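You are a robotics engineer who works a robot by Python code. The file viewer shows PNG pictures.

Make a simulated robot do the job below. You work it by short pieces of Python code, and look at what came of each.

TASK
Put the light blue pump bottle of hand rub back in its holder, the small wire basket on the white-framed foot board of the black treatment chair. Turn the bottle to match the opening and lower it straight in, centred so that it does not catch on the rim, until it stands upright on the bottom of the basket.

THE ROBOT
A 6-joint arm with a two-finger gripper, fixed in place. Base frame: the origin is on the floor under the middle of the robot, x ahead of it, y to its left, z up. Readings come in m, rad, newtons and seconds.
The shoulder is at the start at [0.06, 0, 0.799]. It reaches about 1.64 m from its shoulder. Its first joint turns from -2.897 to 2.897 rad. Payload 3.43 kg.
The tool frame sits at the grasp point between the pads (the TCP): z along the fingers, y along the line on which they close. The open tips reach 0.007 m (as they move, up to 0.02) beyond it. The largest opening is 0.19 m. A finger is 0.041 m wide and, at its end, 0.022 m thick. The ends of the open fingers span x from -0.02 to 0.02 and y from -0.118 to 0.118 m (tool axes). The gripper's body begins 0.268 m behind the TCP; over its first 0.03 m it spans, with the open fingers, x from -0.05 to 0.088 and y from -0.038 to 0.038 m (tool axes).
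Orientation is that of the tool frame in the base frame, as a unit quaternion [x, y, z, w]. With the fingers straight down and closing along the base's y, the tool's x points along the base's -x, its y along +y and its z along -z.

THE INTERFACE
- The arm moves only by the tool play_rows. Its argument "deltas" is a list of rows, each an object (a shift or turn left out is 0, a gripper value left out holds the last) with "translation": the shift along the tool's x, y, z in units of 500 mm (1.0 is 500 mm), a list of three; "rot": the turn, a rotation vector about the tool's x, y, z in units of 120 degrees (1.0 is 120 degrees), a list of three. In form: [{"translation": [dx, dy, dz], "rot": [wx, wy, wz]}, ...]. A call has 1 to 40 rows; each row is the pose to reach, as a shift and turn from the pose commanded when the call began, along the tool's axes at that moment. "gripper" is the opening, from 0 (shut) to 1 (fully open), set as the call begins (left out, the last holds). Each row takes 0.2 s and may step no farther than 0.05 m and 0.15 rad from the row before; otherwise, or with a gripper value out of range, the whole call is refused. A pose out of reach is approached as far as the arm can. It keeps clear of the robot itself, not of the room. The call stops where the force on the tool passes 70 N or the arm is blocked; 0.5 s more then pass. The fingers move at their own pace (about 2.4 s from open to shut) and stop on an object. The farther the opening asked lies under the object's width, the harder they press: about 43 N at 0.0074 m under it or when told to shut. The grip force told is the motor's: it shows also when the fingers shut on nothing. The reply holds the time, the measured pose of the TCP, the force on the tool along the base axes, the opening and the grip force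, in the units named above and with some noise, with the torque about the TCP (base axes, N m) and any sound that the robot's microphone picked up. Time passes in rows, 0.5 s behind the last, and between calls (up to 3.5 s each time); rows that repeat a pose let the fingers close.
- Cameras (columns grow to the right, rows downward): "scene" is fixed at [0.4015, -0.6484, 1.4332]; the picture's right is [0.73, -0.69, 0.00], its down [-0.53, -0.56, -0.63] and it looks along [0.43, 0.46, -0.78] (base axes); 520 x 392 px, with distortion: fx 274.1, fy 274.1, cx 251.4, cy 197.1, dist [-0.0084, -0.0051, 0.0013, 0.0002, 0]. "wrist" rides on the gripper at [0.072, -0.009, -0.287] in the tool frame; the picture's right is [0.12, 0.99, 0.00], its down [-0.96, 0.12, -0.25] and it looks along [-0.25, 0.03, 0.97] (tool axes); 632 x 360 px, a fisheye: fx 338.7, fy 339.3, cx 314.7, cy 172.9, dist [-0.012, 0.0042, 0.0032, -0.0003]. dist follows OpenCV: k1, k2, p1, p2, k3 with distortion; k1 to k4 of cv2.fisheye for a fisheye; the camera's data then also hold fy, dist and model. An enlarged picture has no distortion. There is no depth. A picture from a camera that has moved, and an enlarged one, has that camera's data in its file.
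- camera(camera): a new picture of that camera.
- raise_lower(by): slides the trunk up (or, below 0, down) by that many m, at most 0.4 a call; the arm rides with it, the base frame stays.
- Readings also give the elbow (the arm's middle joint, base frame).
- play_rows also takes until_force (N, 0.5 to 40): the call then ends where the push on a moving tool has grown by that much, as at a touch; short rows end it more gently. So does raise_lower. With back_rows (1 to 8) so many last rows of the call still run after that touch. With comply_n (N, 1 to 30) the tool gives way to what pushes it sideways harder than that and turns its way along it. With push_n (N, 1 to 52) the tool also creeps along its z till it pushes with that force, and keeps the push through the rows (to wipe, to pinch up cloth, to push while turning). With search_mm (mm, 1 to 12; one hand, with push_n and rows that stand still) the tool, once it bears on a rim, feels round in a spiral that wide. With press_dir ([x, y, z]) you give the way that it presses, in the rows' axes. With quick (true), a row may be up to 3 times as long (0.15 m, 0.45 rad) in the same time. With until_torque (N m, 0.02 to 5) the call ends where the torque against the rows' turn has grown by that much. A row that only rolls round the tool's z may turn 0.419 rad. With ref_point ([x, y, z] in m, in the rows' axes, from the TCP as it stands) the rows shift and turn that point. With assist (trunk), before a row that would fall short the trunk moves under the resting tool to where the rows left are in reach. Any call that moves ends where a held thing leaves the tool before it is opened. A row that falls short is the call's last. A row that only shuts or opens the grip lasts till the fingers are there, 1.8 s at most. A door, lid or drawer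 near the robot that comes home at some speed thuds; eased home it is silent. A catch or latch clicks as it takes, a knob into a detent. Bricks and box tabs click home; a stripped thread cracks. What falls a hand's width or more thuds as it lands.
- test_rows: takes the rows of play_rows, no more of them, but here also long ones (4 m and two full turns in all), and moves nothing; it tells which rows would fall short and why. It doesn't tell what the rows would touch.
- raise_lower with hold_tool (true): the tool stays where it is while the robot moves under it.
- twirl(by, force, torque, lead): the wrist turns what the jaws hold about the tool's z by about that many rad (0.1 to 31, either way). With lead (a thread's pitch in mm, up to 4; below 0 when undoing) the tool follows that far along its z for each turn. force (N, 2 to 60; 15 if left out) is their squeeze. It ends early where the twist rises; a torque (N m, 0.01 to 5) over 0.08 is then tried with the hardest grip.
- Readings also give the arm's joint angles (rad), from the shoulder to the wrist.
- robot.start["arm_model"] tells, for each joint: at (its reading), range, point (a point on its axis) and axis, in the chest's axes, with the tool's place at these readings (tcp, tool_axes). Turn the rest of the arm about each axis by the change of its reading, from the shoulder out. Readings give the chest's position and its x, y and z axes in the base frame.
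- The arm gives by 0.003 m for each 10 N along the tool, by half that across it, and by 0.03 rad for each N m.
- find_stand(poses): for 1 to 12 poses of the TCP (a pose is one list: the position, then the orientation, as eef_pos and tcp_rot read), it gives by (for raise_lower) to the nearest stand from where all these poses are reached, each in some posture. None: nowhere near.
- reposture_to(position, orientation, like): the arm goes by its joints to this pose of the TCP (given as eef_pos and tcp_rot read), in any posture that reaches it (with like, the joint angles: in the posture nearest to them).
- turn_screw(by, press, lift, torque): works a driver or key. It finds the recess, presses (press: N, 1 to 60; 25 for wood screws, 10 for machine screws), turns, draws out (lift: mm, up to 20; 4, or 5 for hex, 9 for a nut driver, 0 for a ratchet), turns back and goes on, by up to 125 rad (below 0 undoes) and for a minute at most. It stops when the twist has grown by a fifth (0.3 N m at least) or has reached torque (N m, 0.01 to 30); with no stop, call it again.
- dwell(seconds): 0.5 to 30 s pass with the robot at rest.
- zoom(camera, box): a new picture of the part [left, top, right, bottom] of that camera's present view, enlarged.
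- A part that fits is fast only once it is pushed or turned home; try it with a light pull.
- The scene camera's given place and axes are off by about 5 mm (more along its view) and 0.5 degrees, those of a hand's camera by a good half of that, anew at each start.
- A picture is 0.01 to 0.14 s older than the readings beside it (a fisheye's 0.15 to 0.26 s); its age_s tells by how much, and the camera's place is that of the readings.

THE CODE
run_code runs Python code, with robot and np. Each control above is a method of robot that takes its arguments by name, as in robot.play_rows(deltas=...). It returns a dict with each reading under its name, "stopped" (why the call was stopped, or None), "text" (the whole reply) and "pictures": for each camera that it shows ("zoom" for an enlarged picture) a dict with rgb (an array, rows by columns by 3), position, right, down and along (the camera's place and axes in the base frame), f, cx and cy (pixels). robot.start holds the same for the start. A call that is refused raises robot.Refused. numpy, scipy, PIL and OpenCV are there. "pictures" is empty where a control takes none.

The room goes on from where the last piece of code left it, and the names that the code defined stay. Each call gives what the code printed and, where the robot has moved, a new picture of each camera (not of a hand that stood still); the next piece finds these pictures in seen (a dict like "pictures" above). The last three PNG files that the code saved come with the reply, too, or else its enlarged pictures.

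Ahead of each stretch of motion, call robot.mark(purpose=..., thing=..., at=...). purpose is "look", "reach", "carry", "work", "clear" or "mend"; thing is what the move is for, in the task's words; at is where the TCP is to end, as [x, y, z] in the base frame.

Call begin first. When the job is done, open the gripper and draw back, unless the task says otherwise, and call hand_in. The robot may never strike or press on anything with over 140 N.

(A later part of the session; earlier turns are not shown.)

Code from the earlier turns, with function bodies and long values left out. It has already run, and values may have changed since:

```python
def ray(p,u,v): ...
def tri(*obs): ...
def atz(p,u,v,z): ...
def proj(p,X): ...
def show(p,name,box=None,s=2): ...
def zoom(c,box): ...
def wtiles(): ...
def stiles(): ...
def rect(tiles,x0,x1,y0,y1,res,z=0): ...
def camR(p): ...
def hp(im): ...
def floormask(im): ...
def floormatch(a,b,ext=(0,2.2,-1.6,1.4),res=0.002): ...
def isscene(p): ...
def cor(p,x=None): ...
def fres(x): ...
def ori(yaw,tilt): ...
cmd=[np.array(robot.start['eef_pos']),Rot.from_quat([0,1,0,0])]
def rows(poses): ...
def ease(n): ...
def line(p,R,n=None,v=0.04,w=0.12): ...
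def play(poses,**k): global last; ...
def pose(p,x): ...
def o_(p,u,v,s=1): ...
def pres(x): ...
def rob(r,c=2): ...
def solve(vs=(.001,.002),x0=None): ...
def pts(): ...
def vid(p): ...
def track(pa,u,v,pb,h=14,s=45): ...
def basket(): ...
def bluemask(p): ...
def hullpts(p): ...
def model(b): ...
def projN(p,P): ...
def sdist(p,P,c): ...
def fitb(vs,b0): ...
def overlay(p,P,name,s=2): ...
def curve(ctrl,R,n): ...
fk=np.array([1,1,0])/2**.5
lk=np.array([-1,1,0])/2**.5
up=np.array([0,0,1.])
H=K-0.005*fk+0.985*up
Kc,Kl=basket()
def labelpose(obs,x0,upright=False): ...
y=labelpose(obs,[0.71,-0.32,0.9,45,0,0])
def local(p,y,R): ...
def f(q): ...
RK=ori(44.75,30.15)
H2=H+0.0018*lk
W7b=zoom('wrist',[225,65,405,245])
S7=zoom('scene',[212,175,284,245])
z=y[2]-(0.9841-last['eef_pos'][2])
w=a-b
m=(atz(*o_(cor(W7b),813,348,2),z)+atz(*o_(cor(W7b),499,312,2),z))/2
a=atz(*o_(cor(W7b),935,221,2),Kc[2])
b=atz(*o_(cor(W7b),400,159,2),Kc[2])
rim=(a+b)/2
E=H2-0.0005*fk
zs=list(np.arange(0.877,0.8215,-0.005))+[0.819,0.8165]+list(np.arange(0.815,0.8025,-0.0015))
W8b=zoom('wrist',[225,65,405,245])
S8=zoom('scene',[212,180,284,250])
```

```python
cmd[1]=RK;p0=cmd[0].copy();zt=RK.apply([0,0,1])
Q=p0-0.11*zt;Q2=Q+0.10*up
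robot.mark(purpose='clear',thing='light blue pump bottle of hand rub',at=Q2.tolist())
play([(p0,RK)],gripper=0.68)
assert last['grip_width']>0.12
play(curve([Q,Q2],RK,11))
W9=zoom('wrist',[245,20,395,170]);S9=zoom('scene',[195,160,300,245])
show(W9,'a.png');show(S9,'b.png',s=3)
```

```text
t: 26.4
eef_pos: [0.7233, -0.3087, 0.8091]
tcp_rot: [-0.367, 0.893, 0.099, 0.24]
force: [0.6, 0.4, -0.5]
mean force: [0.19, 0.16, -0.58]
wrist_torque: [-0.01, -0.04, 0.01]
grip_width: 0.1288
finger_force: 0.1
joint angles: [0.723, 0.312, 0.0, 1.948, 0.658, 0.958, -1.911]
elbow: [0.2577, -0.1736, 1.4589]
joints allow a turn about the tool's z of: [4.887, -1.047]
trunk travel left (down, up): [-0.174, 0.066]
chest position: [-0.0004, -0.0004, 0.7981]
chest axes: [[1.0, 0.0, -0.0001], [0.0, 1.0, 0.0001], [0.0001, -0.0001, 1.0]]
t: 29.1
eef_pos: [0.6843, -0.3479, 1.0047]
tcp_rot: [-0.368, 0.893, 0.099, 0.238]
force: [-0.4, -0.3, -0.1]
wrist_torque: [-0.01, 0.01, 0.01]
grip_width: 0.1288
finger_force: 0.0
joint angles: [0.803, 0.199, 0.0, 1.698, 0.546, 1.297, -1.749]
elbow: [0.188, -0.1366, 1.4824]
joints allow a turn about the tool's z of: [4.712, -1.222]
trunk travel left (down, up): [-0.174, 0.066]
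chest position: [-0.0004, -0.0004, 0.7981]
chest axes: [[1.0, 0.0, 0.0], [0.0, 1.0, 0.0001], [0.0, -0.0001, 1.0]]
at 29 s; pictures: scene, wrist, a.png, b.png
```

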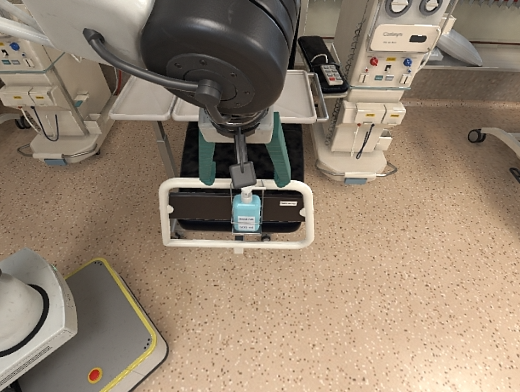

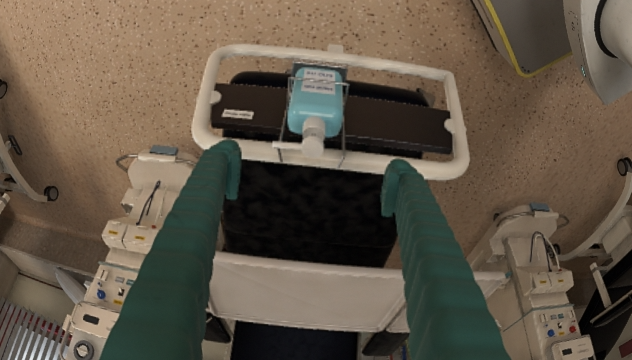

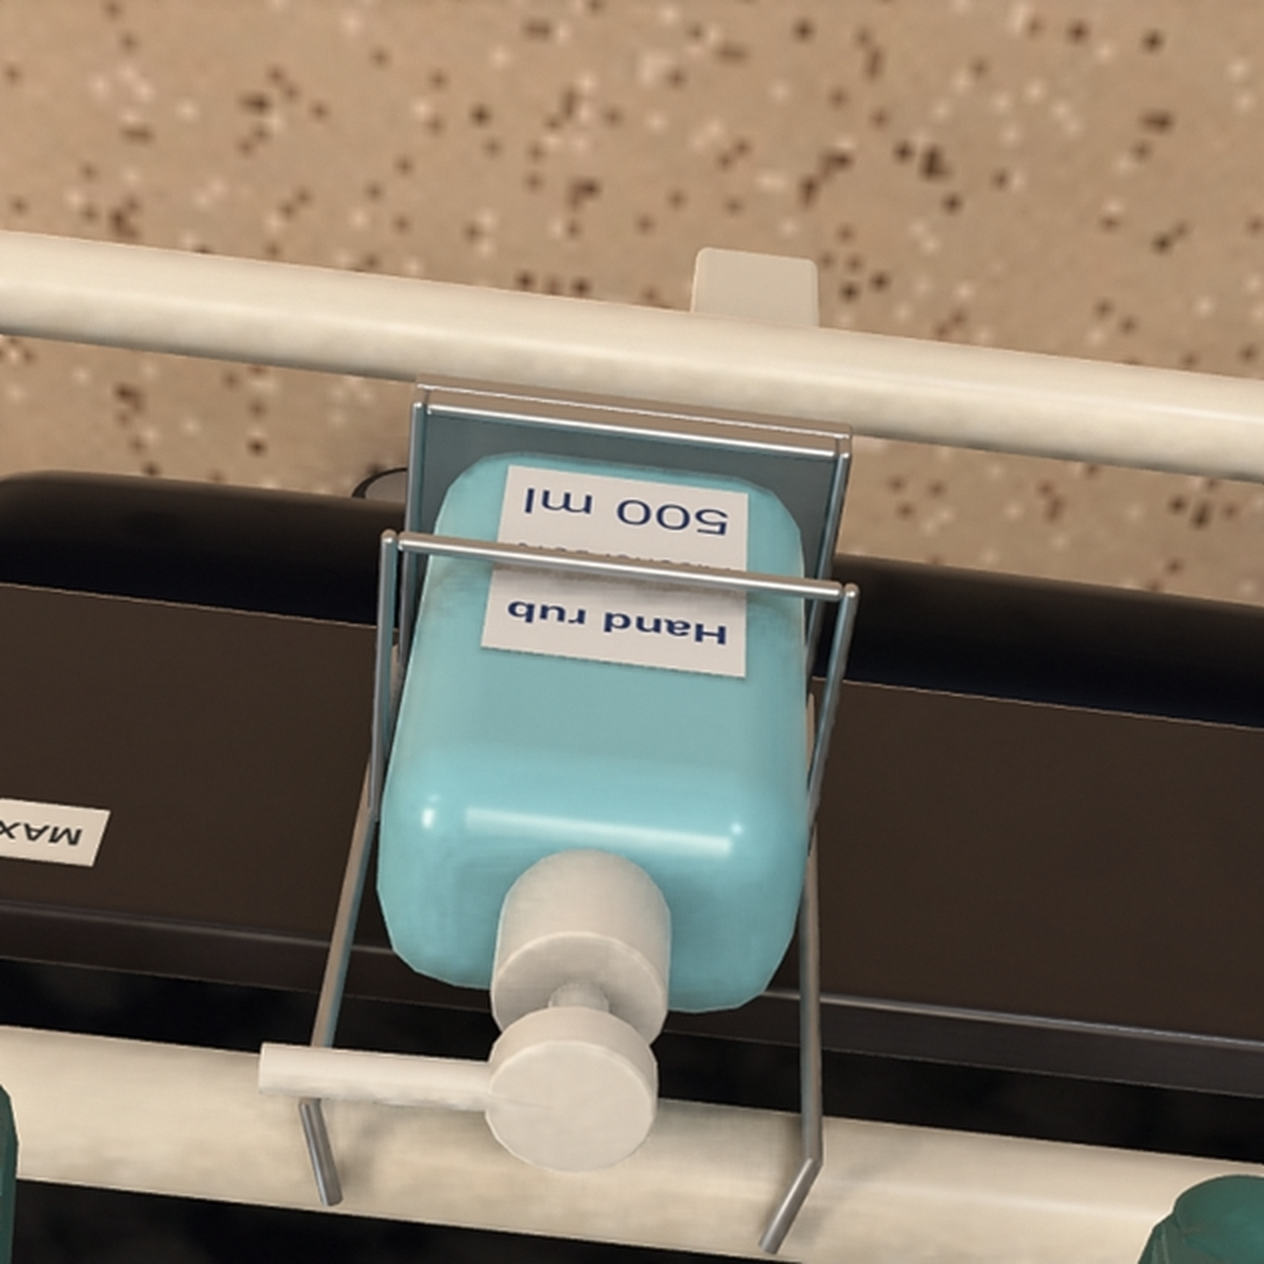

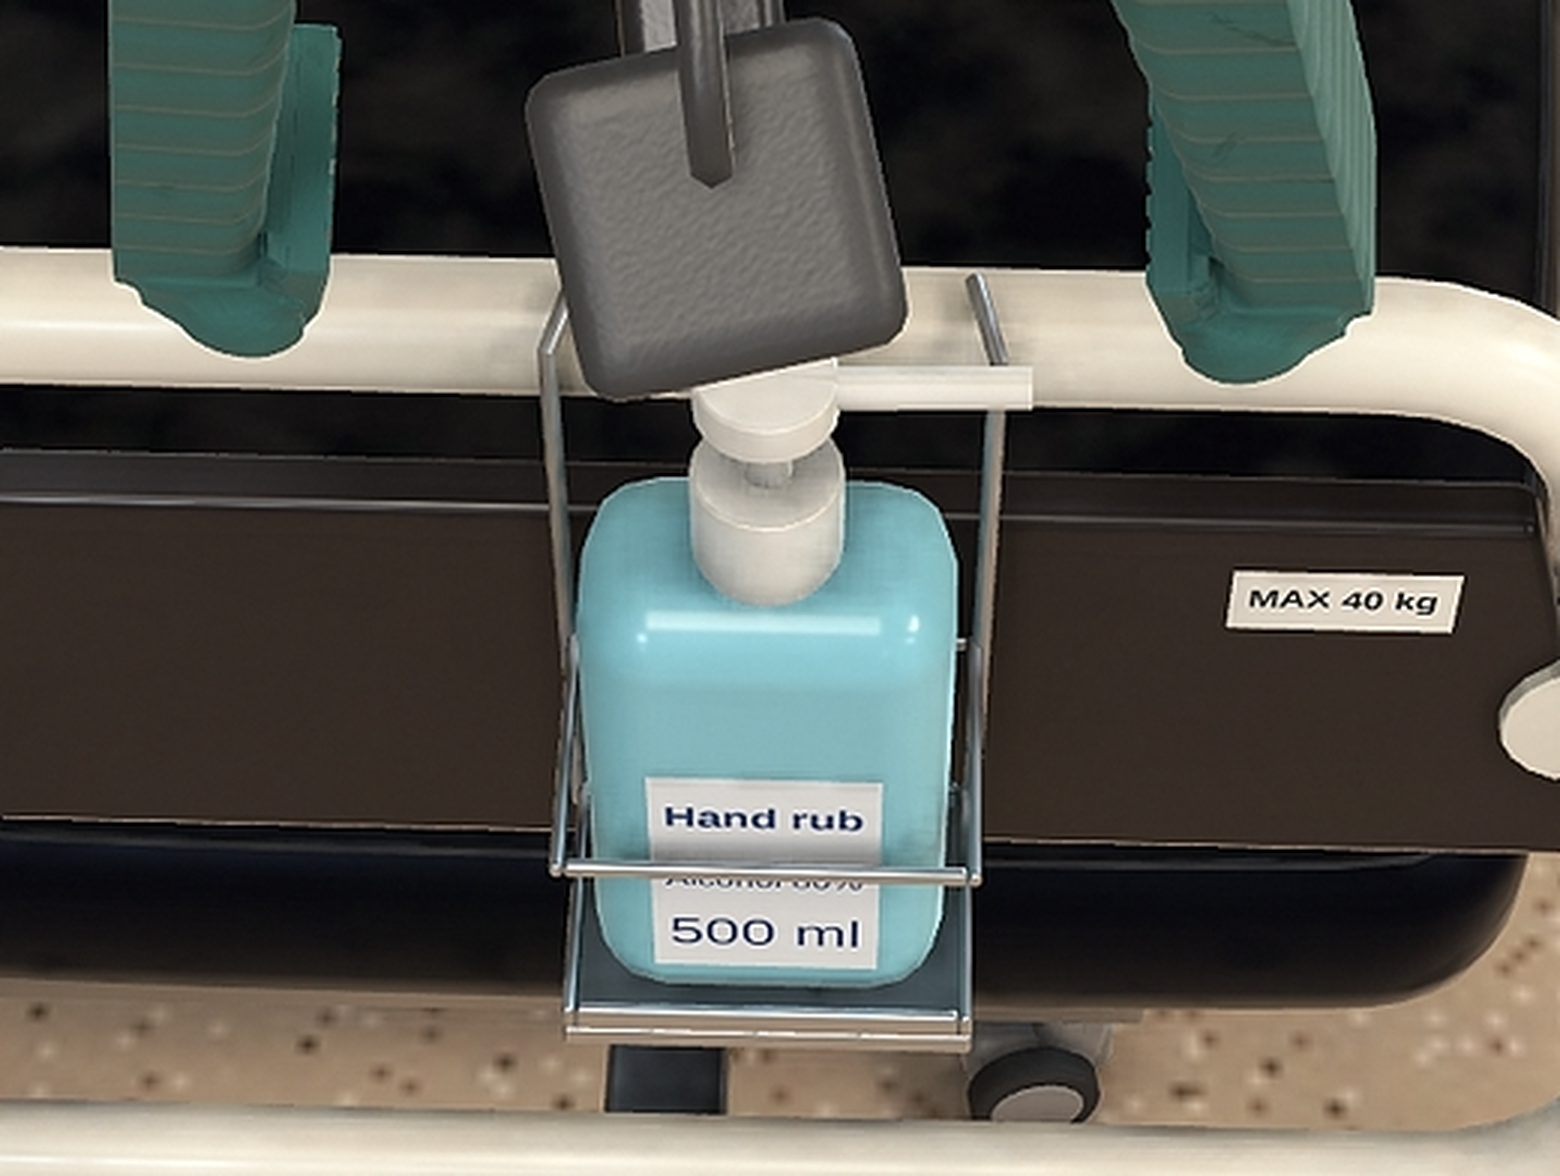

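Request:
hand_in()

```text
Handed in.
```

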